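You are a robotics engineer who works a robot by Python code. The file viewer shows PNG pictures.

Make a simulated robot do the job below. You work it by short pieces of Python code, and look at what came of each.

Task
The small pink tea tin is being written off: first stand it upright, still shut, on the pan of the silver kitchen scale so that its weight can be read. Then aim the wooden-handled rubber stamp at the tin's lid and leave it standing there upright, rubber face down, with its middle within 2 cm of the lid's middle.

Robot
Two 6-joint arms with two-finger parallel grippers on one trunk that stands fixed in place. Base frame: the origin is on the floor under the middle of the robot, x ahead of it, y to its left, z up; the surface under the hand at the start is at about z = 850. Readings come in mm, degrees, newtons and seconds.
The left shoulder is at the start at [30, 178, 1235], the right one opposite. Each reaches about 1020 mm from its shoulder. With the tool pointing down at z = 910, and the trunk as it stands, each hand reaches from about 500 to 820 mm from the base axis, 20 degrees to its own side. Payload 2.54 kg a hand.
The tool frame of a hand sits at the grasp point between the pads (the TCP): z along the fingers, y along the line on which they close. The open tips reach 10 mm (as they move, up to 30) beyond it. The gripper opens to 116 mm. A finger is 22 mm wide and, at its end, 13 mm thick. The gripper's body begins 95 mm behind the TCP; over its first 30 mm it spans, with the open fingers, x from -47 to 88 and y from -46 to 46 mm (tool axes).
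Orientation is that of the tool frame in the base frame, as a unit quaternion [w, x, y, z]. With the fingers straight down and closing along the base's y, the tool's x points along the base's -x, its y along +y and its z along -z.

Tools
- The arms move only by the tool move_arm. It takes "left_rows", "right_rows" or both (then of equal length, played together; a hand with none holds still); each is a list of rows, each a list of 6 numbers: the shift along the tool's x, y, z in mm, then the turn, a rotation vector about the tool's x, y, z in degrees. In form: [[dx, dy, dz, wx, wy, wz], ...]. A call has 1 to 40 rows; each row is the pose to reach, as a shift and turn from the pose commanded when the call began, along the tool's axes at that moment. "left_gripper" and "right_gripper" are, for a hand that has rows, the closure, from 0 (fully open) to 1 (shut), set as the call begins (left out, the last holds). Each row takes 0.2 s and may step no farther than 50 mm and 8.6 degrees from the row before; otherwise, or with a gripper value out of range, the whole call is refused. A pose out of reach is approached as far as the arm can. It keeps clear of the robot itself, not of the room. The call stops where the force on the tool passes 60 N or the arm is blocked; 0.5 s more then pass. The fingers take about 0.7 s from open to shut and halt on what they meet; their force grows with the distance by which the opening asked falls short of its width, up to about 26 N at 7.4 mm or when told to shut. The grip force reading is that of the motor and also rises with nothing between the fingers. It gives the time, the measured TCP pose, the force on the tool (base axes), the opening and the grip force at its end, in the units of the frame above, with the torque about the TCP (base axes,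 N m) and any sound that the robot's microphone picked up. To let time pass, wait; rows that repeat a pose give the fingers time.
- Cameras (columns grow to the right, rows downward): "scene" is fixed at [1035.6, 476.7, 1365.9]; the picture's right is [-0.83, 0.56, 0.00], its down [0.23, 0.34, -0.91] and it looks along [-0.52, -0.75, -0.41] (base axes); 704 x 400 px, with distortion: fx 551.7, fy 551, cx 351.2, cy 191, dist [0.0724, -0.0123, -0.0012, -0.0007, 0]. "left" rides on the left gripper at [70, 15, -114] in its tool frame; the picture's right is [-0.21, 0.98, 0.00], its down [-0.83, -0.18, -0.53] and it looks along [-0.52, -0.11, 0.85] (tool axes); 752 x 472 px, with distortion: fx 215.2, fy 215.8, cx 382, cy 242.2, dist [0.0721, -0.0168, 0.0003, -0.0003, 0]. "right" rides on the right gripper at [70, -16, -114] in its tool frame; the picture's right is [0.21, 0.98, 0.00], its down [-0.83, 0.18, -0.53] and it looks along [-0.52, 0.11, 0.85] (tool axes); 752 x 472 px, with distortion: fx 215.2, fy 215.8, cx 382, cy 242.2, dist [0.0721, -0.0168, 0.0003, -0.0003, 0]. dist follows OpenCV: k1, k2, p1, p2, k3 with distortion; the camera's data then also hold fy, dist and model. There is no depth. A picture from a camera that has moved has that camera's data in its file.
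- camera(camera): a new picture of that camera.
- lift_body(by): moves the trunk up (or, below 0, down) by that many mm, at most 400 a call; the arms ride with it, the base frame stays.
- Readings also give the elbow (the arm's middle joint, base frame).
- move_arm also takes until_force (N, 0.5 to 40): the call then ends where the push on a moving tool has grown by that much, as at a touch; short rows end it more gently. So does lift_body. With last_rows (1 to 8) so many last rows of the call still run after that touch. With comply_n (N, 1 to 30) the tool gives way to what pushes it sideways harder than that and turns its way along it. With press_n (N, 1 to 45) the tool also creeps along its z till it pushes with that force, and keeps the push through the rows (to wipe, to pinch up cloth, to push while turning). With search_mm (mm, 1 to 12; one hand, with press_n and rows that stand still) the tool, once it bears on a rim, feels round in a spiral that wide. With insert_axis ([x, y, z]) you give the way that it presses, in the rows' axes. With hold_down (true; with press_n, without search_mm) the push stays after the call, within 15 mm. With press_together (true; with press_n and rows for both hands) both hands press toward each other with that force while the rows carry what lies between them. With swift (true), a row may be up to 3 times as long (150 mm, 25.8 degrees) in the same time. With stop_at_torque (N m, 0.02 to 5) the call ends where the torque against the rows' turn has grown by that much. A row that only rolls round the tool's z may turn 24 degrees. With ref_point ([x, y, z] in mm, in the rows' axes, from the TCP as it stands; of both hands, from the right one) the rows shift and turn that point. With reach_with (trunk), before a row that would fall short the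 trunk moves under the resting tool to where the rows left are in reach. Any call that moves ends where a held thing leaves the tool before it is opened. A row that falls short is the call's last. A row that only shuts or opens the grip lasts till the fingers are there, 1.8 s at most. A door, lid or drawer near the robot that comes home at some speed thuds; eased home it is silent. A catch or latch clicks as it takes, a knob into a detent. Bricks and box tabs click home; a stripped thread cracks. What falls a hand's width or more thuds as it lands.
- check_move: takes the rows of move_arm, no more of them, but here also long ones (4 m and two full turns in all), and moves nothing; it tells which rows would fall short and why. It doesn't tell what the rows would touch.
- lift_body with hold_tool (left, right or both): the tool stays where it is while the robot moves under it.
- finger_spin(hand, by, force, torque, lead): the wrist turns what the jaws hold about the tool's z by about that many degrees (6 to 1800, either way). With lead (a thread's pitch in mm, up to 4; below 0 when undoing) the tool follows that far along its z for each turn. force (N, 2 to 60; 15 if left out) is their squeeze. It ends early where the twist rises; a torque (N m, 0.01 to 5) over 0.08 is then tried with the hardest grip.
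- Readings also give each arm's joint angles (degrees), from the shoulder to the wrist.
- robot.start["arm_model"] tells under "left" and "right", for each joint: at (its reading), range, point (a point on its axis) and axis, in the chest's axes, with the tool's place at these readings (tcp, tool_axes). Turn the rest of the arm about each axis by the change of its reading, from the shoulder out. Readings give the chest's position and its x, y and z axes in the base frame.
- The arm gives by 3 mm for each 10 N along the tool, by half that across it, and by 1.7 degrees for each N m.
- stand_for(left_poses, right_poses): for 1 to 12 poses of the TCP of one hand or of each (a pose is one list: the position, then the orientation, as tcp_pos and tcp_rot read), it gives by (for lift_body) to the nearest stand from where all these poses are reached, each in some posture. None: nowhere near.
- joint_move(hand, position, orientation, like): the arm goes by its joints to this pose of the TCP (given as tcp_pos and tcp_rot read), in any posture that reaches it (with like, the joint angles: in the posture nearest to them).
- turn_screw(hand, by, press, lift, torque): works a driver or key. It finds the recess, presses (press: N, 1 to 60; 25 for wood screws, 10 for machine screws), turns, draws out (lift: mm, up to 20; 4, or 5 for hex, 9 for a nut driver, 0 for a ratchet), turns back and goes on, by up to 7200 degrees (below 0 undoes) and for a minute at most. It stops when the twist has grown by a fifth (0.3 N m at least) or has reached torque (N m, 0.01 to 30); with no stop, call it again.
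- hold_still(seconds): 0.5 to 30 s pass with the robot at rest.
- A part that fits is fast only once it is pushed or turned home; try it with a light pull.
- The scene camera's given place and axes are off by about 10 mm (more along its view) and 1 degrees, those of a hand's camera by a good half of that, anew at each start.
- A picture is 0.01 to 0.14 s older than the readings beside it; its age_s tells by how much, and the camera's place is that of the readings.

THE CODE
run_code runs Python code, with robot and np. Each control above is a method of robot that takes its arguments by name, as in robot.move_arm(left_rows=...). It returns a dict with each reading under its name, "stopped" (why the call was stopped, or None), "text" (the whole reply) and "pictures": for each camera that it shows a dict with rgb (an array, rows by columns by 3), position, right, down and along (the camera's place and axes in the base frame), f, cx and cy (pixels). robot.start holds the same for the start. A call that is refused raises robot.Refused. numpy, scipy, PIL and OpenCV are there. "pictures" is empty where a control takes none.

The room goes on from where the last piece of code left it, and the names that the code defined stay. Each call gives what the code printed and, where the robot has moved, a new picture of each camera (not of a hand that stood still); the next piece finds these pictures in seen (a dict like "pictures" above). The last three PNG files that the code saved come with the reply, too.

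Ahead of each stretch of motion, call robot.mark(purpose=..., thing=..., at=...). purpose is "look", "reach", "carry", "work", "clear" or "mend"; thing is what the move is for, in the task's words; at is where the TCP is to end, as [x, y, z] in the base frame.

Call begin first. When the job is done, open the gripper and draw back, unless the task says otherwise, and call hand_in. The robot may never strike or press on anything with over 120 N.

Request:
begin()

```text
The code runs in /workdir/runs/start0.
time_s: 0.0
left_tcp_pos: [526.4, 95.7, 1230.8]
left_tcp_rot: [-0.001, 0.0, 1.0, 0.0]
left_wrist_force: [0.3, 0.6, -0.7]
left_wrist_torque: [-0.01, 0.03, -0.01]
left_width: 115.9
left_gripper_force: 0.1
left_joint angles: [-9.4, 14.7, 0.0, 107.7, 0.0, 89.9, 9.4]
left_elbow: [121.1, 162.7, 1577.4]
right_tcp_pos: [545.4, -282.0, 1214.6]
right_tcp_rot: [-0.001, 0.0, 1.0, -0.001]
right_wrist_force: [0.5, -0.6, 0.1]
right_wrist_torque: [0.02, 0.0, -0.02]
right_width: 116.0
right_gripper_force: 0.0
right_joint angles: [11.4, 18.8, 0.0, 109.2, 0.0, 89.9, -11.4]
right_elbow: [142.8, -202.1, 1568.5]
trunk travel left (down, up): [-283.0, 257.0]
chest position: [3.7, -0.5, 1233.5]
chest axes: [[1.0, 0.0, -0.0028], [0.0, 1.0, 0.0005], [0.0028, -0.0005, 1.0]]
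at 0 s; pictures: scene, right, left
```

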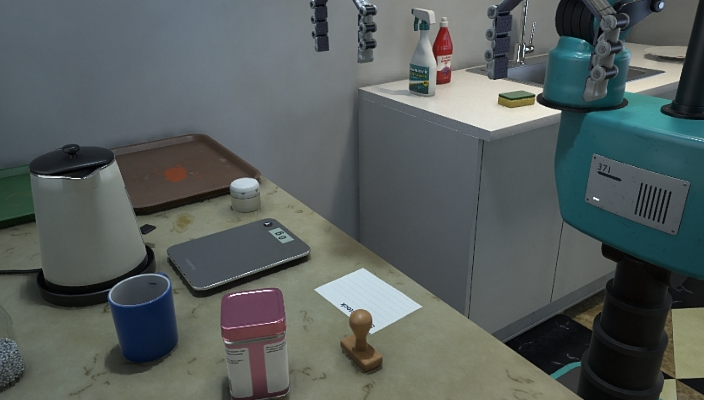

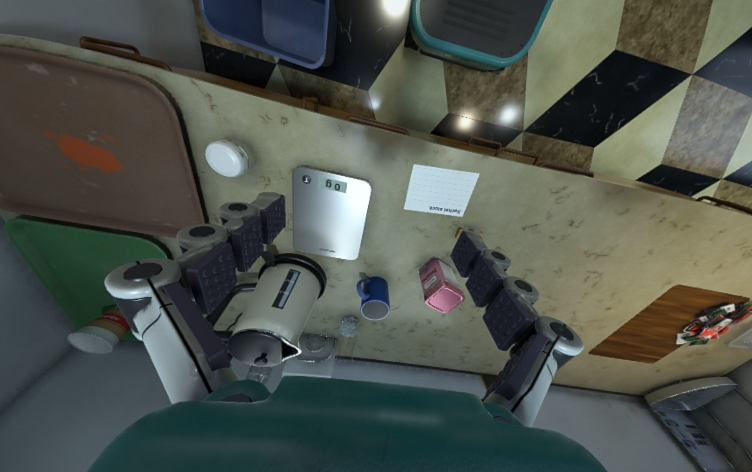

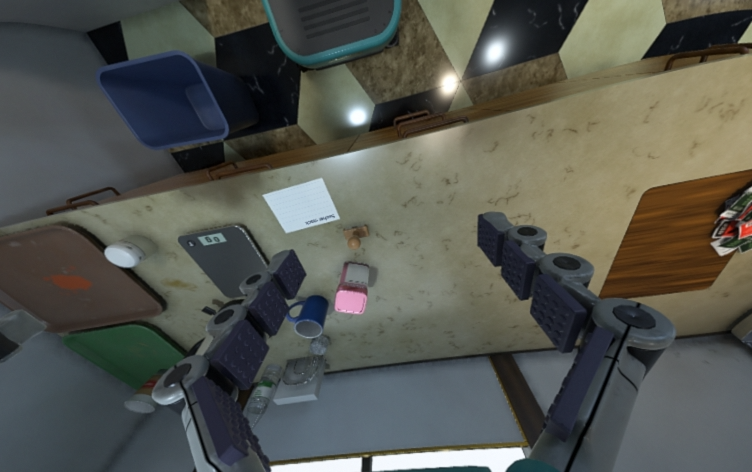

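```python
import cv2
from PIL import Image
P=robot.start['pictures']
for k,p in P.items():
    print(k,{a:(b if a!='rgb' else b.shape) for a,b in p.items()})
print(robot.start.keys())
print(robot.start['arm_model'])
def crop(p,box,s,name):
    im=Image.fromarray(p['rgb']).crop(box)
    im=im.resize((im.width*s,im.height*s),Image.BICUBIC); im.save(name)
crop(P['scene'],(140,190,440,400),4,'a.png')
crop(P['right'],(270,140,510,340),5,'b.png')
crop(P['left'],(170,160,410,360),5,'c.png')
```

```text
scene {'position': array([1035.6,  476.7, 1365.9]), 'right': array([-0.8251,  0.5649,  0.    ]), 'down': array([ 0.2301,  0.3361, -0.9133]), 'along': array([-0.5159, -0.7536, -0.4073]), 'f': 551.7, 'cx': 351.2, 'cy': 191.0, 'fy': 551.0, 'dist': array([ 0.0724, -0.0123, -0.0012, -0.0007,  0.    ]), 'model': 'radial', 'age_s': 0.041, 'rgb': (400, 704, 3)}
right {'position': array([ 475.2, -297.4, 1329.7]), 'right': array([-0.2149,  0.9767,  0.001 ]), 'down': array([0.8263, 0.1812, 0.5333]), 'along': array([ 0.5207,  0.1154, -0.846 ]), 'f': 215.2, 'cx': 382.0, 'cy': 242.2, 'fy': 215.8, 'dist': array([ 0.0721, -0.0168,  0.0003, -0.0003,  0.    ]), 'model': 'radial', 'age_s': 0.03, 'rgb': (472, 752, 3)}
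left {'position': array([ 458.5,  111.2, 1345.2]), 'right': array([ 0.2153,  0.9766, -0.0014]), 'down': array([ 0.8271, -0.1816,  0.5318]), 'along': array([ 0.5191, -0.1156, -0.8469]), 'f': 215.2, 'cx': 382.0, 'cy': 242.2, 'fy': 215.8, 'dist': array([ 0.0721, -0.0168,  0.0003, -0.0003,  0.    ]), 'model': 'radial', 'age_s': 0.053, 'rgb': (472, 752, 3)}
dict_keys(['stopped', 'text', 'time_s', 'left_tcp_pos', 'left_tcp_rot', 'left_wrist_force', 'left_wrist_torque', 'left_width', 'left_gripper_force', 'left_joint angles', 'left_elbow', 'right_tcp_pos', 'right_tcp_rot', 'right_wrist_force', 'right_wrist_torque', 'right_width', 'right_gripper_force', 'right_joint angles', 'right_elbow', 'trunk travel left (down, up)', 'chest position', 'chest axes', 'pictures', 'arm_model'])
{'left': {'at': [-9.39, 14.7, 0.0, 107.67, -0.02, 89.89, 9.39], 'range': [[-129.0, 129.0], [-52.0, 84.0], [0.0, 0.0], [28.0, 167.0], [-164.0, 164.0], [-115.0, 115.0], [-172.0, 172.0]], 'point': [[27.0, 178.6, -162.4], [26.5, 178.7, 1.3], [52.8, 174.4, 104.0], [114.1, 164.3, 343.6], [421.2, 113.5, 245.4], [519.9, 97.2, 245.7], [520.2, 97.1, 180.7]], 'axis': [[-0.0028, 0.0005, 1.0], [0.0, 0.0, 0.0], [0.0, 0.0, 0.0], [0.0, 0.0, 0.0], [-0.9866, 0.1631, -0.0028], [0.1631, 0.9866, 0.0003], [-0.0047, 0.0004, 1.0]], 'slides': [False, False, False, False, False, False, False], 'tcp': [521.0, 97.1, 0.7], 'tool_axes': [[-1.0, 0.0, -0.0047], [0.0, 1.0, -0.0004], [0.0047, -0.0004, -1.0]]}, 'right': {'at': [11.37, 18.79, 0.0, 109.17, 0.01, 89.89, -11.38], 'range': [[-129.0, 129.0], [-52.0, 84.0], [0.0, 0.0], [28.0, 167.0], [-164.0, 164.0], [-115.0, 115.0], [-172.0, 172.0]], 'point': [[27.0, -177.6, -162.3], [26.5, -177.5, 1.5], [59.8, -184.2, 102.0], [137.2, -199.8, 336.6], [439.8, -260.7, 230.2], [537.8, -280.4, 230.5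], [538.1, -280.4, 165.5]], 'axis': [[0.0028, -0.0005, -1.0], [0.0, 0.0, 0.0], [0.0, 0.0, 0.0], [0.0, 0.0, 0.0], [0.9804, -0.1972, 0.0028], [0.1972, 0.9804, 0.0003], [0.0047, -0.0006, -1.0]], 'slides': [False, False, False, False, False, False, False], 'tcp': [539.0, -280.6, -14.5], 'tool_axes': [[-1.0, -0.0001, -0.0047], [-0.0001, 1.0, -0.0006], [0.0047, -0.0006, -1.0]]}}
at 0 s; pictures: a.png, b.png, c.png
```

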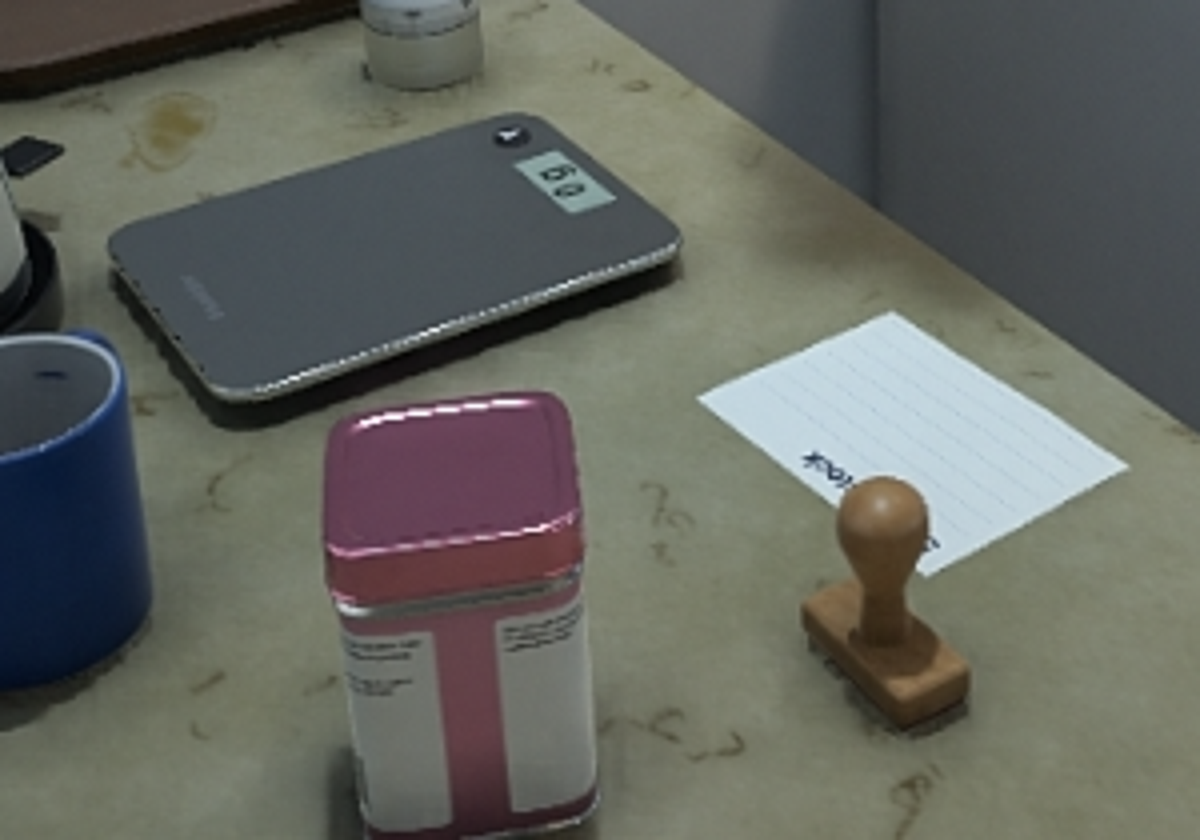

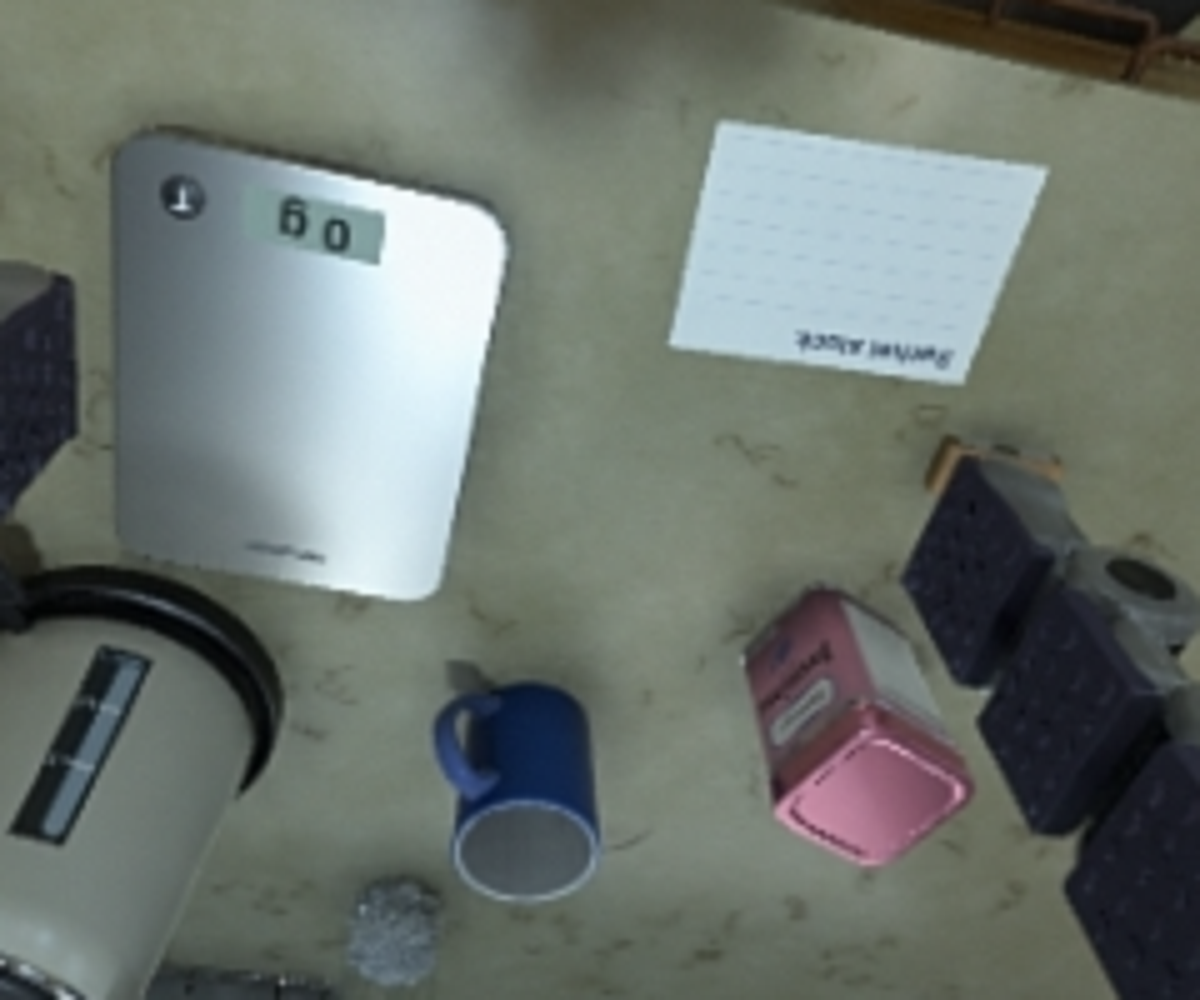

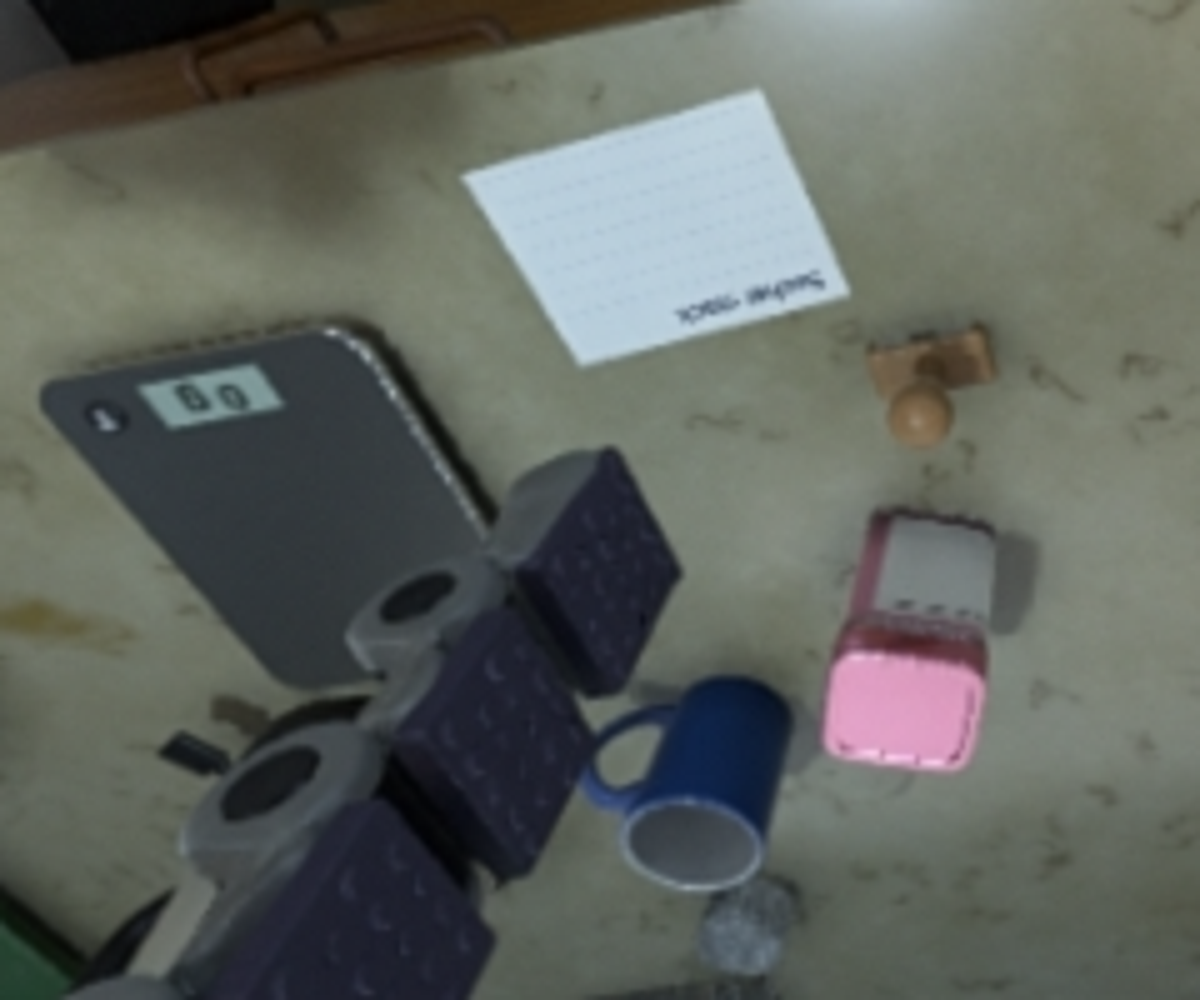

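```python
def ray(p,uv):
    K=np.array([[p['f'],0,p['cx']],[0,p['fy'],p['cy']],[0,0,1]])
    n=cv2.undistortPointsIter(np.array([[uv]],float),K,np.array(p['dist']),None,None,(3,100,1e-9))[0,0]
    d=p['right']*n[0]+p['down']*n[1]+p['along']
    return np.array(p['position'],float),d/np.linalg.norm(d)
def onz(p,uv,z):
    o,d=ray(p,uv); return o+d*(z-o[2])/d[2]
def tri(obs):
    A=np.zeros((3,3));b=np.zeros(3);R=[]
    for p,uv in obs:
        o,d=ray(p,uv);M=np.eye(3)-np.outer(d,d);A+=M;b+=M@o;R.append((o,M))
    x=np.linalg.solve(A,b)
    return x.round(1),[round(float(np.linalg.norm(M@(x-o))),1) for o,M in R]
def proj(p,X):
    X=np.atleast_2d(np.array(X,float))-p['position']
    c=np.stack([X@p['right'],X@p['down'],X@p['along']],1)
    K=np.array([[p['f'],0,p['cx']],[0,p['fy'],p['cy']],[0,0,1]])
    return cv2.projectPoints(c,np.zeros(3),np.zeros(3),K,np.array(p['dist']))[0][:,0]
def U(o,s): return lambda x,y:(o[0]+(x+.5)/s-.5,o[1]+(y+.5)/s-.5)
s=U((140,190),4);r=U((270,140),5);l=U((170,160),5)
S,R,L=P['scene'],P['right'],P['left']
pts={'A':(s(890,312),r(720,121),l(462,176)),'B':(s(1130,466),r(1048,168),l(759,89)),'C':(s(925,576),r(964,384),l(850,294)),'D':(s(697,398),r(669,346),l(582,366)),
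'btn':(s(510,135),r(182,197),l(106,417)),'lid':(s(452,474),r(875,797),l(905,709)),'knob':(s(883,520),None,l(920,415)),
'd1':(s(617,199),r(385,213),l(254,363)),'d2':(s(572,214),r(380,266),l(286,405)),'d3':(s(514,165),r(243,243),l(168,430)),'mug':(None,r(526,849),l(693,843))}
for k,v in pts.items():
    obs=[(p,uv) for p,uv in zip((S,R,L),v) if uv is not None]
    print(k,tri(obs), tri(obs[-2:]), [onz(p,uv,850).round(0) for p,uv in obs])
```

```text
A (array([ 563.6, -200.7,  852. ]), [12.3, 8.0, 9.7]) (array([ 570.5, -206.8,  843.1]), [5.1, 5.1]) [array([ 552., -195.,  850.]), array([ 564., -209.,  850.]), array([ 574., -203.,  850.])]
B (array([553.8, -54.3, 850.8]), [12.6, 9.7, 9.8]) (array([561.3, -57.6, 836.9]), [5.2, 5.2]) [array([540., -51., 850.]), array([554., -65., 850.]), array([564., -53., 850.])]
C (array([657.5, -46.7, 851.5]), [12.1, 10.0, 10.9]) (array([667.9, -49.5, 837.8]), [6.4, 6.4]) [array([646., -42., 850.]), array([656., -57., 850.]), array([670., -46., 850.])]
D (array([ 666.9, -193. ,  852.4]), [13.1, 9.4, 11.2]) (array([ 677.5, -199.6,  840.9]), [6.0, 6.0]) [array([ 656., -186.,  850.]), array([ 667., -202.,  850.]), array([ 680., -195.,  850.])]
btn (array([ 637.5, -415.7,  873.2]), [12.5, 7.8, 9.7]) (array([ 646.1, -426.3,  865. ]), [4.8, 4.8]) [array([ 614., -441.,  850.]), array([ 646., -430.,  850.]), array([ 657., -445.,  850.])]
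lid (array([829. , -55.4, 964. ]), [10.8, 10.5, 12.4]) (array([844.6, -57.6, 953.9]), [8.1, 8.1]) [array([ 760., -196.,  850.]), array([933.,   4., 850.]), array([ 962., -105.,  850.])]
knob (array([698. ,  -4.4, 925.7]), [6.4, 6.4]) (array([698. ,  -4.4, 925.7]), [6.4, 6.4]) [array([639., -78., 850.]), array([747., -32., 850.])]
d1 (array([ 625.7, -332.4,  870.6]), [13.2, 8.4, 9.8]) (array([ 634.5, -341.6,  861.7]), [4.7, 4.7]) [array([ 602., -352.,  850.]), array([ 633., -343.,  850.]), array([ 644., -354.,  850.])]
d2 (array([ 649.5, -331.5,  871. ]), [13.2, 8.6, 10.5]) (array([ 659.2, -340.9,  861.5]), [5.2, 5.2]) [array([ 626., -351.,  850.]), array([ 658., -342.,  850.]), array([ 670., -353.,  850.])]
d3 (array([ 650.1, -389.7,  873.5]), [14.5, 8.3, 9.9]) (array([ 658.8, -399.6,  867.7]), [4.3, 4.3]) [array([ 627., -411.,  850.]), array([ 661., -403.,  850.]), array([ 671., -420.,  850.])]
mug (array([ 941. , -215.4,  935.1]), [7.9, 7.9]) (array([ 941. , -215.4,  935.1]), [7.9, 7.9]) [array([1027., -200.,  850.]), array([1056., -289.,  850.])]
at 0 s; pictures: none, as the robot has not moved
```

```python
def avgpic(name,n=6):
    ps=[robot.camera(camera=name)['pictures'][name] for _ in range(n)]
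    p=dict(ps[-1]); p['rgb']=np.mean([q['rgb'].astype(float) for q in ps],0).round().astype(np.uint8); return p
S0,R0,L0=avgpic('scene'),avgpic('right'),avgpic('left')
crop(S0,(200,275,400,400),7,'a.png')
crop(S0,(290,0,660,130),4,'b.png')
crop(R0,(405,245,480,325),12,'c.png')
for nm,p,f,cs in (('S',S,s,[(330,418),(565,385),(588,520),(322,565)]),('R',R,r,[(865,722),(982,790),(878,872),(765,815)]),('L',L,l,[(833,648),(990,658),(976,776),(818,762)])):
    c=np.array([onz(p,f(*q),960) for q in cs]); print(nm,c.round(0),c.mean(0))
    e=np.roll(c,-1,0)-c; print(np.linalg.norm(e,axis=1).round(1),np.degrees(np.arctan2(e[:,1],e[:,0])).round(1))
```

```text
S [[ 838. -102.  960.]
 [ 768.  -76.  960.]
 [ 796.   -9.  960.]
 [ 868.  -34.  960.]] [817.37600392 -55.01551916 960.        ]
[74.2 72.2 76.4 73.9] [ 159.6   67.7  -19.2 -113.9]
R [[ 783.  -87.  960.]
 [ 812.  -18.  960.]
 [ 877.  -45.  960.]
 [ 851. -113.  960.]] [830.97273046 -65.63873463 960.        ]
[74.6 71.  72.7 72.8] [  67.5  -22.3 -111.1  159.3]
L [[ 802.  -79.  960.]
 [ 825.   -6.  960.]
 [ 906.  -35.  960.]
 [ 877. -112.  960.]] [852.68504012 -58.12956873 960.        ]
[76.3 85.7 82.9 82.3] [  72.3  -19.3 -110.4  156.1]
at 0 s; pictures: a.png, b.png, c.png
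```

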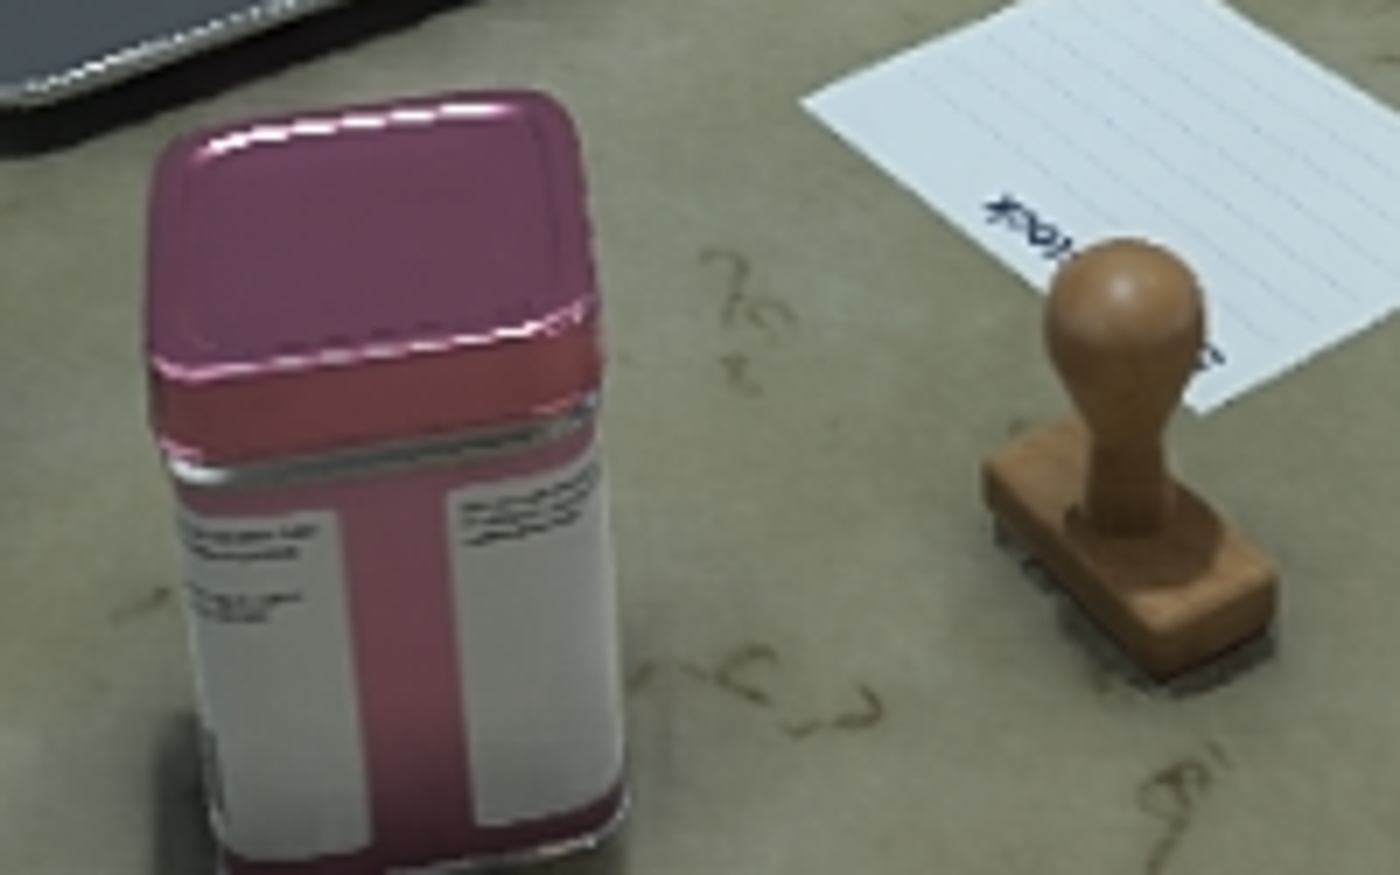

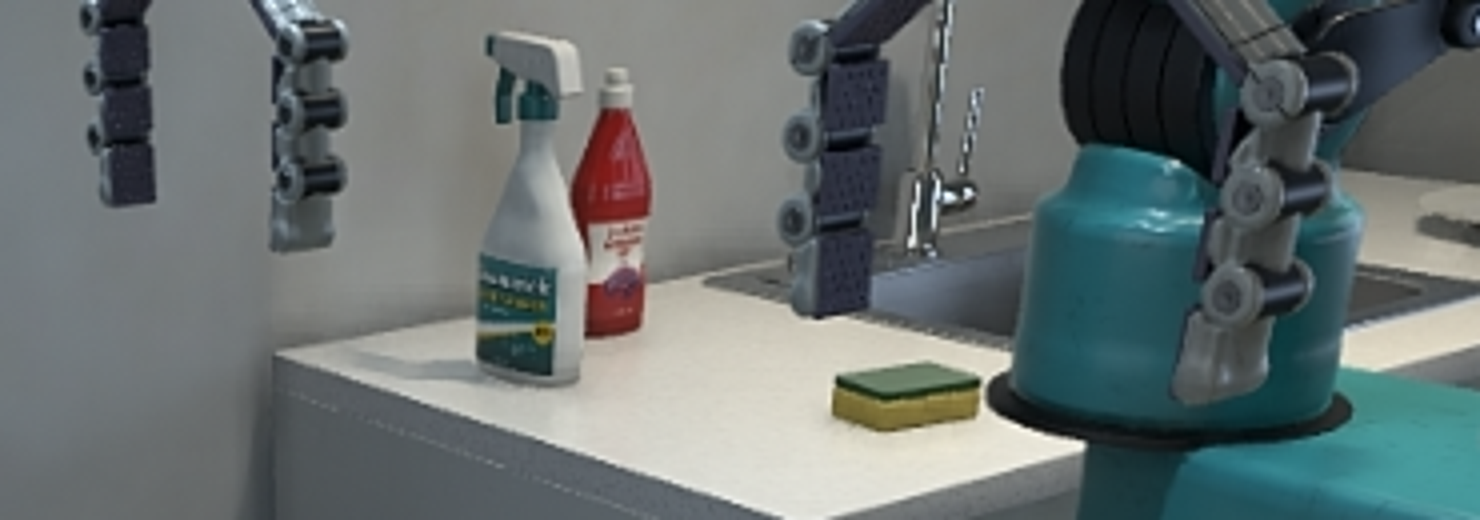

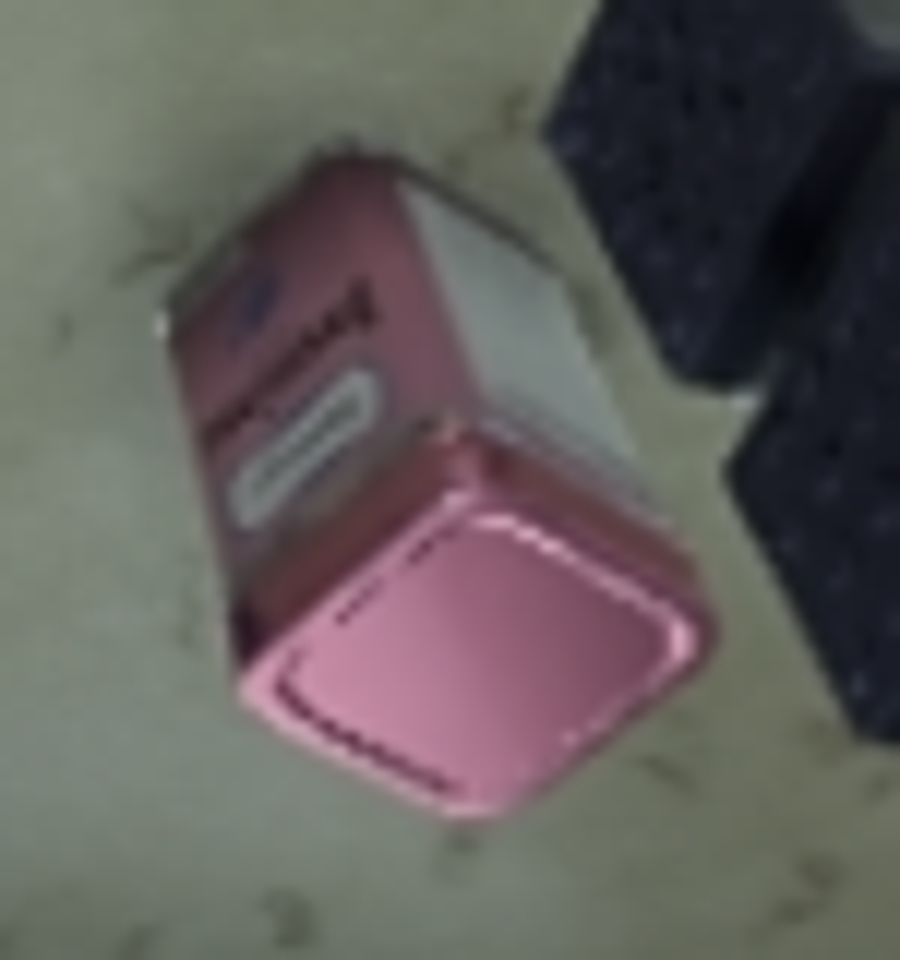

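```python
def multi(items,sc,name):
    ims=[Image.fromarray(p['rgb']).crop(b) for p,b in items]
    ims=[i.resize((i.width*sc,i.height*sc),Image.BICUBIC) for i in ims]
    W=sum(i.width for i in ims);H=max(i.height for i in ims)
    o=Image.new('RGB',(W,H));x=0
    for i in ims:o.paste(i,(x,0));x+=i.width
    o.save(name)
multi([(R0,(255,185,305,255)),(R0,(440,215,490,285))],12,'a.png')
multi([(L0,(265,240,315,310)),(L0,(465,200,515,270))],12,'b.png')
crop(L0,(320,210,390,325),9,'c.png')
```

```text
at 0 s; pictures: a.png, b.png, c.png
```

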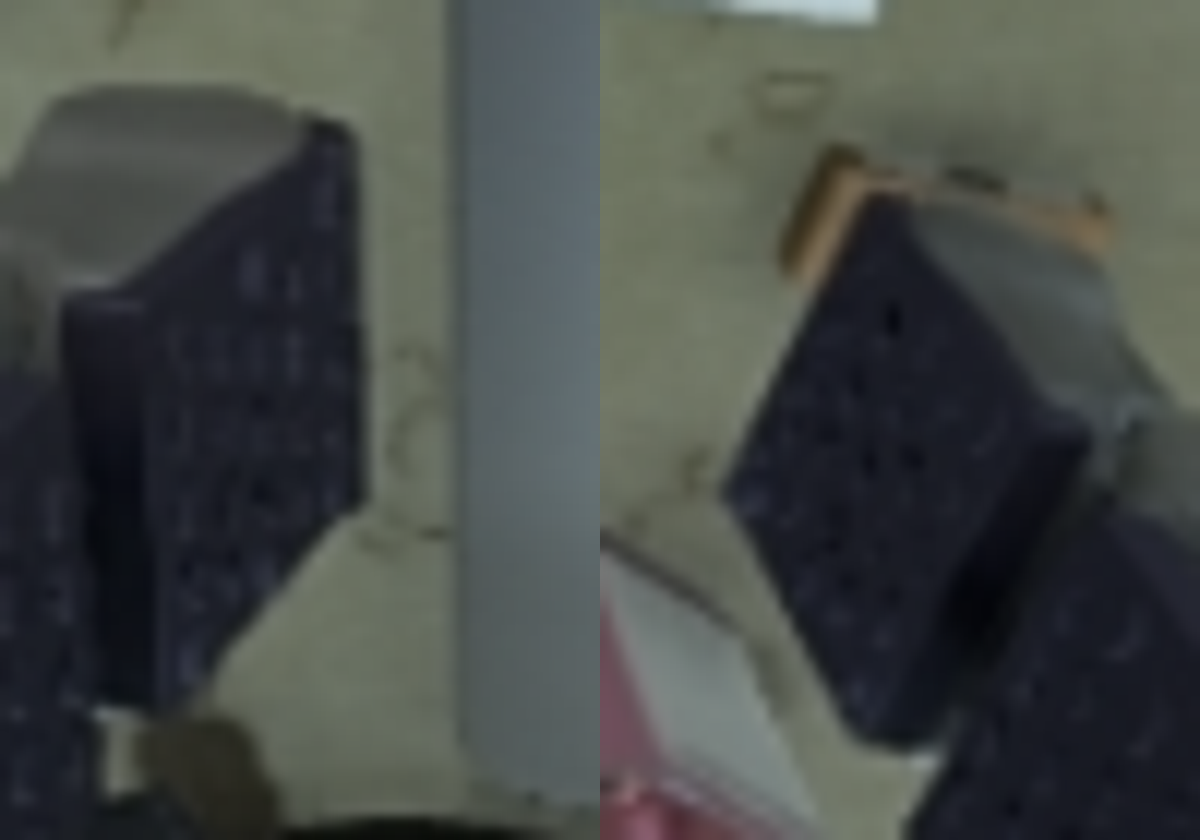

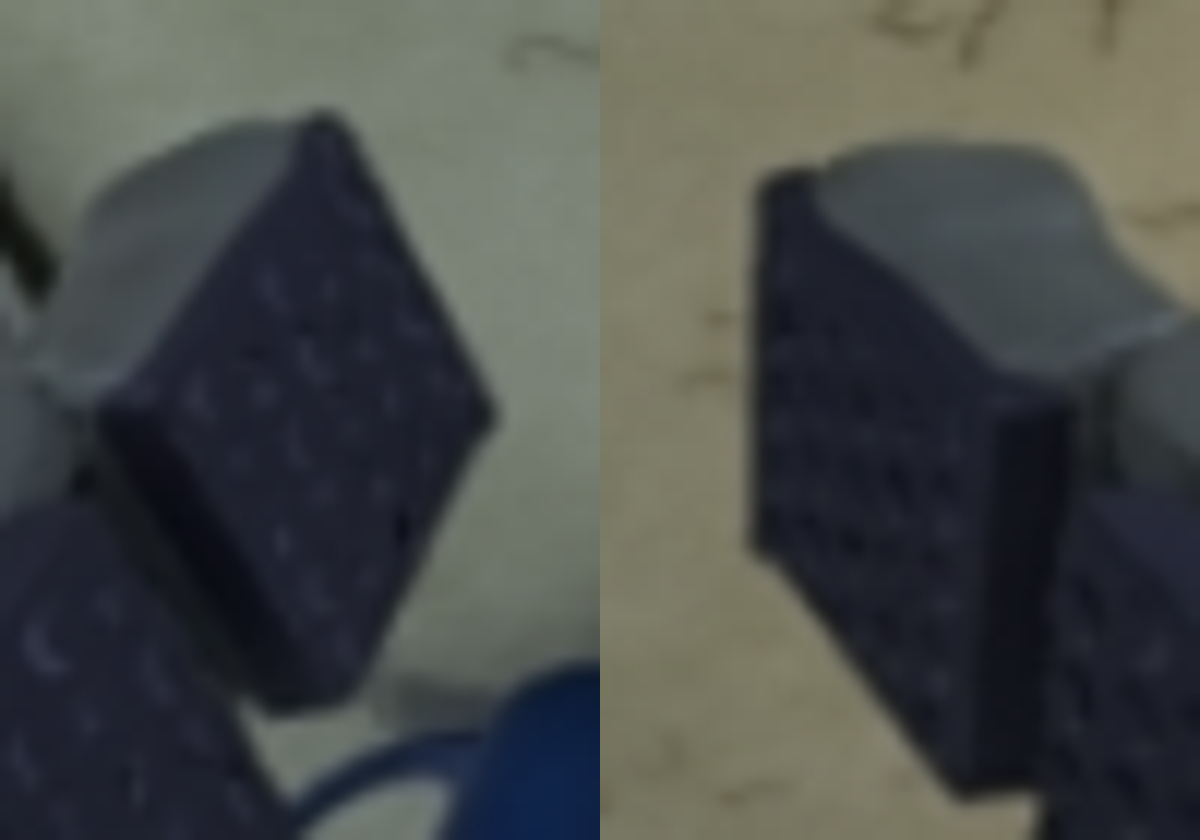

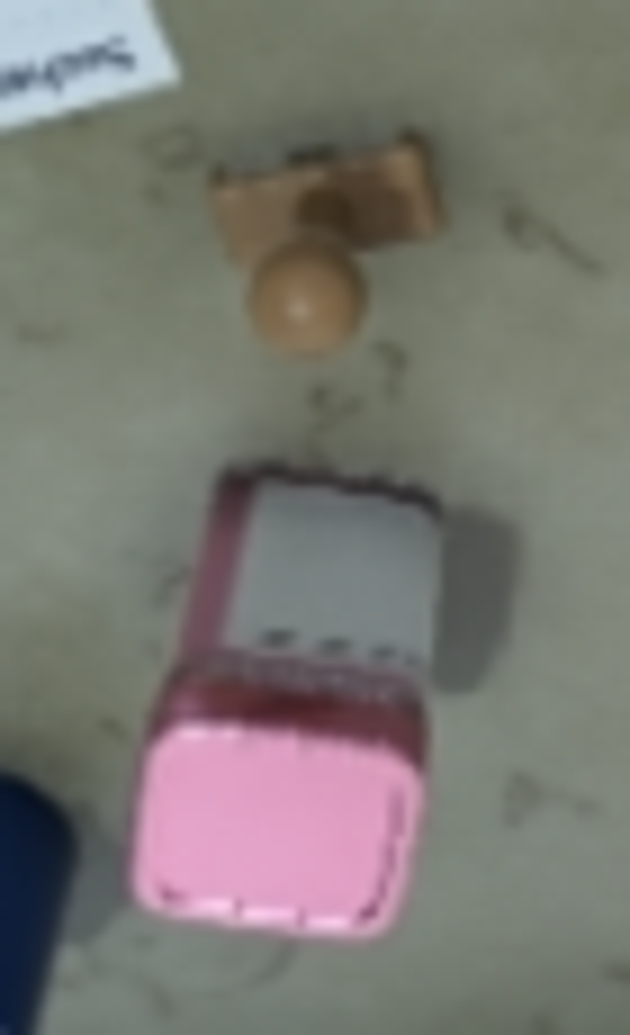

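```python
from scipy.spatial.transform import Rotation as Rot, Slerp
from scipy.optimize import least_squares
def q2R(q): return Rot.from_quat([q[1],q[2],q[3],q[0]]).as_matrix()
def R2q(M):
    q=Rot.from_matrix(M).as_quat(); return [float(q[3]),*map(float,q[:3])]
def corr(p,c):
    M=np.stack([p['right'],p['down'],p['along']],1)
    q=dict(p); q['position']=p['position']+M@c[:3]
    M2=M@Rot.from_rotvec(np.radians(c[3:])).as_matrix()
    q['right'],q['down'],q['along']=M2.T
    return q
st=robot.start
TL=(np.array(st['left_tcp_pos']),q2R(st['left_tcp_rot']));TR=(np.array(st['right_tcp_pos']),q2R(st['right_tcp_rot']))
views={'S0':('s',S0),'R0':('r',R0),'L0':('l',L0)}
obs=[] # view, name, uv, sigma
for k,v in pts.items():
    for vn,uv in zip(('S0','R0','L0'),v):
        if uv is not None: obs.append((vn,k,uv,1.0 if k in('knob','lid','mug','d3') else .5))
ra=U((255,185),12);rb=U((440-50,215),12);la=U((265,240),12);lb=U((465-50,200),12);sb=U((290,0),4)
fobs=[('R0',TR,1,-1,ra(357,125)),('R0',TR,-1,-1,ra(370,505)),('R0',TR,1,1,rb(870,190)),('R0',TR,-1,1,rb(720,492)),
('L0',TL,1,-1,la(335,105)),('L0',TL,-1,-1,la(498,415)),('L0',TL,1,1,lb(757,175)),('L0',TL,-1,1,lb(748,550)),
('S0',TL,-1,-1,sb(815,318)),('S0',TL,1,-1,sb(869,311)),('S0',TR,-1,-1,sb(112,207)),('S0',TR,1,-1,sb(156,203))]
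table=['A','B','C','D']
def BA(verbose=True,zt=(850,4)):
    names=sorted({o[1] for o in obs})
    X0=[tri([(views[o[0]][1],o[2]) for o in obs if o[1]==n])[0] for n in names]
    x0=np.r_[np.zeros(18),11,10,58,850,np.ravel(X0)]
    def un(x): return {'s':x[:6],'r':x[6:12],'l':x[12:18]},x[18:22],dict(zip(names,x[22:].reshape(-1,3)))
    def res(x):
        C,g,X=un(x);V={k:corr(p,C[c]) for k,(c,p) in views.items()};o=[]
        for vn,n,uv,sg in obs:o+=list((proj(V[vn],X[n])[0]-uv)/sg)
        for vn,T,a,b,uv in fobs:o+=list((proj(V[vn],T[0]+T[1]@[a*g[0],b*g[2],g[1]])[0]-uv)/1.0)
        o+=list(C['s']/[7,7,12,.7,.7,.7])+list(C['r']/[4,4,6,.4,.4,.4])+list(C['l']/[4,4,6,.4,.4,.4])
        o+=[(g[0]-11)/1,(g[1]-10)/1.5,(g[2]-58)/.7,(g[3]-zt[0])/zt[1]]+[(X[n][2]-g[3])/.4 for n in table]
        return np.array(o)
    f=least_squares(res,x0,loss='soft_l1',f_scale=2)
    C,g,X=un(f.x)
    if verbose:
        print({k:v.round(2) for k,v in C.items()},g.round(1),'cost',f.cost)
        for n in names:print(n,X[n].round(1))
        rr=res(f.x)[:2*(len(obs)+len(fobs))].reshape(-1,2)
        print([(o[0],o[1] if isinstance(o[1],str) else 'f',e.round(1)) for o,e in zip(obs+fobs,rr) if np.abs(e).max()>1.5])
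    return C,g,X
C,g,X=BA()
Sc,Rc,Lc=corr(S0,C['s']),corr(R0,C['r']),corr(L0,C['l'])
zs=X['d2'][2]
print([onz(Rc,r(*q),zs).round(0) for q in [(112,122),(518,205),(436,608),(118,555)]])
print([onz(Sc,s(*q),zs).round(0) for q in [(515,103),(700,240),(228,405),(95,232)]])
print('kettle base',[onz(Rc,r(*q),870).round(0) for q in [(30,578),(110,567),(200,595),(265,660),(280,720)]])
print('kettle top',tri([(Sc,(70,150)),(Rc,(260,359))]))
```

```text
{'s': array([ -1.2 ,   1.16, -15.57,   0.04,  -0.63,   0.65]), 'r': array([ 3.05,  3.28, -2.86, -0.09,  0.61,  0.2 ]), 'l': array([-1.78, -9.65,  1.71,  0.14,  0.04, -0.31])} [ 11.1   9.7  58.4 849.2] cost 9.793620554868442
A [ 565.3 -199.2  849.3]
B [554.3 -51.9 849.3]
C [659.  -44.1 849.2]
D [ 669.5 -191.4  849.2]
btn [ 641.6 -417.5  868.3]
d1 [ 628.9 -332.6  866.6]
d2 [ 653.1 -331.7  866.8]
d3 [ 654.  -391.1  868.7]
knob [699.3 -12.4 911. ]
lid [832.8 -53.1 961.6]
mug [ 929.8 -207.9  940.2]
[]
[array([ 617., -446.,  867.]), array([ 613., -277.,  867.]), array([ 837., -278.,  867.]), array([ 836., -443.,  867.])]
[array([ 623., -452.,  867.]), array([ 617., -276.,  867.]), array([ 837., -274.,  867.]), array([ 838., -445.,  867.])]
kettle base [array([ 858., -486.,  870.]), array([ 842., -446.,  870.]), array([ 851., -401.,  870.]), array([ 889., -364.,  870.]), array([ 932., -353.,  870.])]
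kettle top (array([ 949. , -433.7, 1081.8]), [1.1, 1.1])
at 0 s; pictures: none, as the robot has not moved
```

```python
Rdown=np.diag([-1.,1,-1])
def ori(yaw,tilt): return Rot.from_euler('z',yaw,degrees=True).as_matrix()@Rot.from_euler('y',-tilt,degrees=True).as_matrix()@Rdown
def torows(cur,poses):
    p0,M0=cur
    return [[*map(float,M0.T@(np.array(p)-p0)),*map(float,np.degrees(Rot.from_matrix(M0.T@M).as_rotvec()))] for p,M in poses]
cur=TR
for tilt in (20,25,30):
    G=ori(-21,tilt);pg=np.array([833,-53,915.]);pre=pg-125*G[:,2]
    Gp=ori(-15,tilt)
    poses=[(pre,G),(pg,G),(pg+[-10,0,60],G),([742,-360,980],Gp),([742,-360,930],Gp),(np.array([742,-360,930])-130*Gp[:,2],Gp),([699,-12,1020],ori(0,0)),([699,-12,925],ori(0,0)),([742,-360,1090],ori(-15,0)),([742,-360,1050],ori(-15,0))]
    print(tilt,G[:,2],robot.check_move(right_rows=torows(cur,poses))['text'])
```

```text
20 [ 0.31930331 -0.12256906 -0.93969262] every row is in reach
25 [ 0.39454814 -0.15145284 -0.90630779] every row is in reach
30 [ 0.46679021 -0.17918397 -0.8660254 ] every row is in reach
at 0 s; pictures: scene
```

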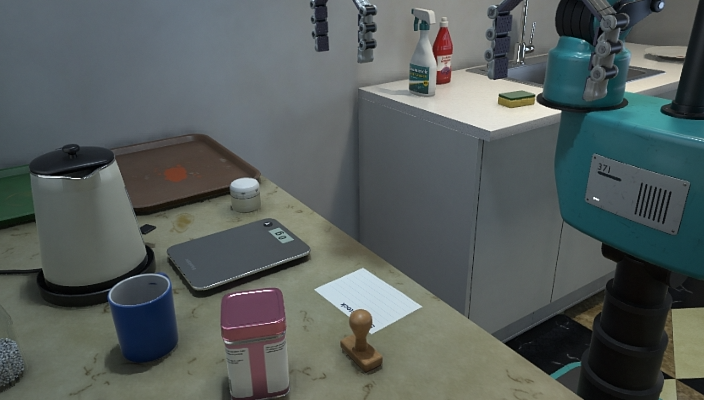

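```python
from scipy.interpolate import CubicSpline
def path(cur,ctrl,M1,step=38,astep=6.5,n=None):
    # Bezier through control points, eased in and out
    Pn=np.array([cur[0]]+[np.array(c,float) for c in ctrl]);t=np.linspace(0,1,400)
    from math import comb
    k=len(Pn)-1;B=sum(comb(k,i)*((1-t)**(k-i)*t**i)[:,None]*Pn[i] for i in range(k+1))
    sl=np.r_[0,np.cumsum(np.linalg.norm(np.diff(B,axis=0),axis=1))];Ln=sl[-1]
    ang=np.degrees(Rot.from_matrix(cur[1].T@M1).magnitude())
    if n is None:n=max(2,int(np.ceil(1.3*max(Ln/step,ang/astep))))
    u=(np.arange(n)+.5)/n;v=np.minimum(1,np.minimum(u,1-u)/.25+.12);e=np.cumsum(v)/v.sum();e[-1]=1
    S_=Slerp([0,1],Rot.from_matrix([cur[1],M1]))
    return [(np.array([np.interp(x*Ln,sl,B[:,j]) for j in range(3)]),S_(x).as_matrix()) for x in e]
def meas(o): return (np.array(o['right_tcp_pos']),q2R(o['right_tcp_rot']))
def go(poses,**kw):
    global cur,last
    last=robot.move_arm(right_rows=torows(cur,poses),**kw)
    cur=poses[-1] if last['stopped'] is None else meas(last)
    print(last['stopped'],'|',last['text']);return last
G=ori(-21,25);pg=np.array([833,-53,915.]);pre=pg-115*G[:,2]
ps=path(cur,[pre-70*G[:,2]+[0,-40,0],pre],G)
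chk=robot.check_move(right_rows=torows(cur,ps))['text'];print(len(ps),chk)
if 'every row' in chk:
    robot.mark(purpose='reach',thing='small pink tea tin',at=pg.tolist())
    go(ps,right_gripper=0)
```

```text
14 every row is in reach
None | time_s: 4.2
left_tcp_pos: [527.5, 97.9, 1229.3]
left_tcp_rot: [-0.001, 0.0, 1.0, 0.0]
left_wrist_force: [0.1, -0.1, 0.1]
left_wrist_torque: [0.04, 0.03, -0.04]
left_width: 115.9
left_gripper_force: 0.0
left_joint angles: [-9.4, 14.6, 0.0, 107.6, 0.0, 89.9, 9.4]
left_elbow: [119.5, 162.6, 1575.9]
right_tcp_pos: [787.5, -35.3, 1022.3]
right_tcp_rot: [0.214, 0.177, 0.96, -0.037]
right_wrist_force: [0.6, 0.1, 0.0]
right_wrist_torque: [0.01, -0.02, 0.06]
right_width: 116.0
right_gripper_force: 0.0
right_joint angles: [-15.2, 58.6, 0.0, 121.7, -15.2, 69.7, 38.9]
right_elbow: [320.2, -100.2, 1416.2]
right joints allow a turn about the tool's z of: [130.0, -210.0]
trunk travel left (down, up): [-283.0, 257.0]
chest position: [4.6, -0.2, 1233.4]
chest axes: [[1.0, 0.0, -0.0034], [0.0, 1.0, -0.0003], [0.0034, 0.0003, 1.0]]
at 4 s; pictures: scene, right
```

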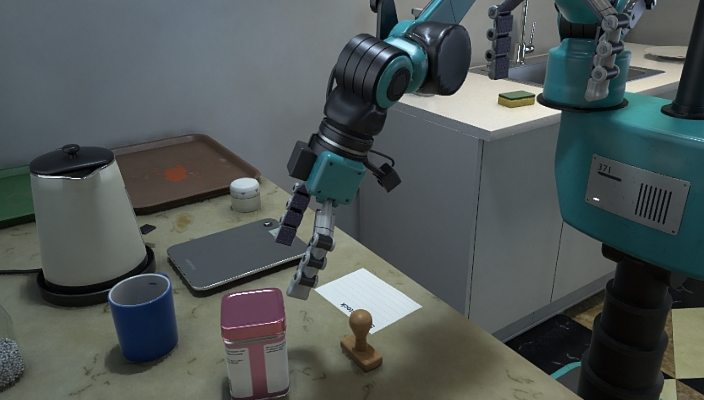

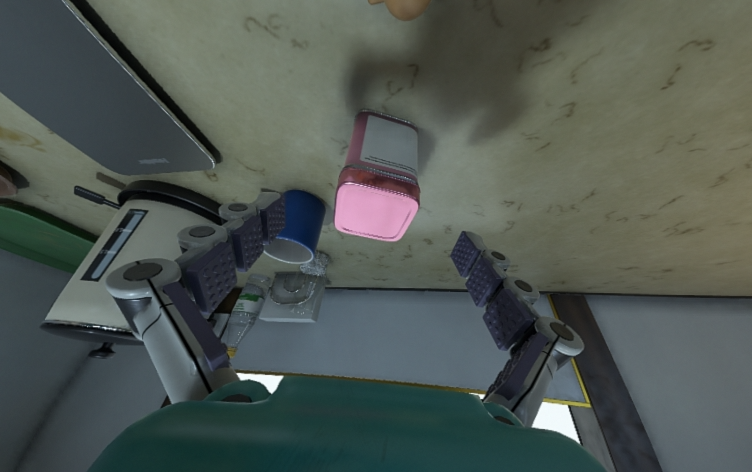

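```python
from PIL import ImageDraw
R1=avgpic('right');S1=avgpic('scene');T1=meas(last)
def box(c,yaw,a,b,z):
    Rz=Rot.from_euler('z',yaw,degrees=True).as_matrix()
    return np.array([[c[0],c[1],z]+Rz@[i*a/2,j*b/2,0] for i,j in((1,1),(1,-1),(-1,-1),(-1,1),(1,1))])
def over(p,bx,sc,polys,name):
    im=Image.fromarray(p['rgb']).crop(bx);im=im.resize((im.width*sc,im.height*sc),Image.BICUBIC);d=ImageDraw.Draw(im)
    for pl in polys:
        uv=(proj(p,pl)+.5-bx[:2])*sc-.5
        if len(uv)==1:d.ellipse([*(uv[0]-3),*(uv[0]+3)],outline=(0,255,0))
        else:d.line([tuple(q) for q in uv],fill=(0,255,0))
    im.save(name)
R1c=corr(R1,C['r'])
over(R1c,(310,95,450,255),6,[box((833,-53),-21,74,74,961.6),box((833,-53),-21,74,74,849.2)],'a.png')
crop(R1,(200,0,560,130),4,'b.png')
fp=lambda T,w=58:[np.array([T[0]+T[1]@[a*11,b*w,10] for a in(1,-1)]) for b in (1,-1)]
over(corr(S1,C['s']),(210,190,400,400),5,fp(T1)+[box((833,-53),-21,74,74,961.6),box((833,-53),-21,74,74,849.2)],'c.png')
```

```text
at 4 s; pictures: a.png, b.png, c.png
```

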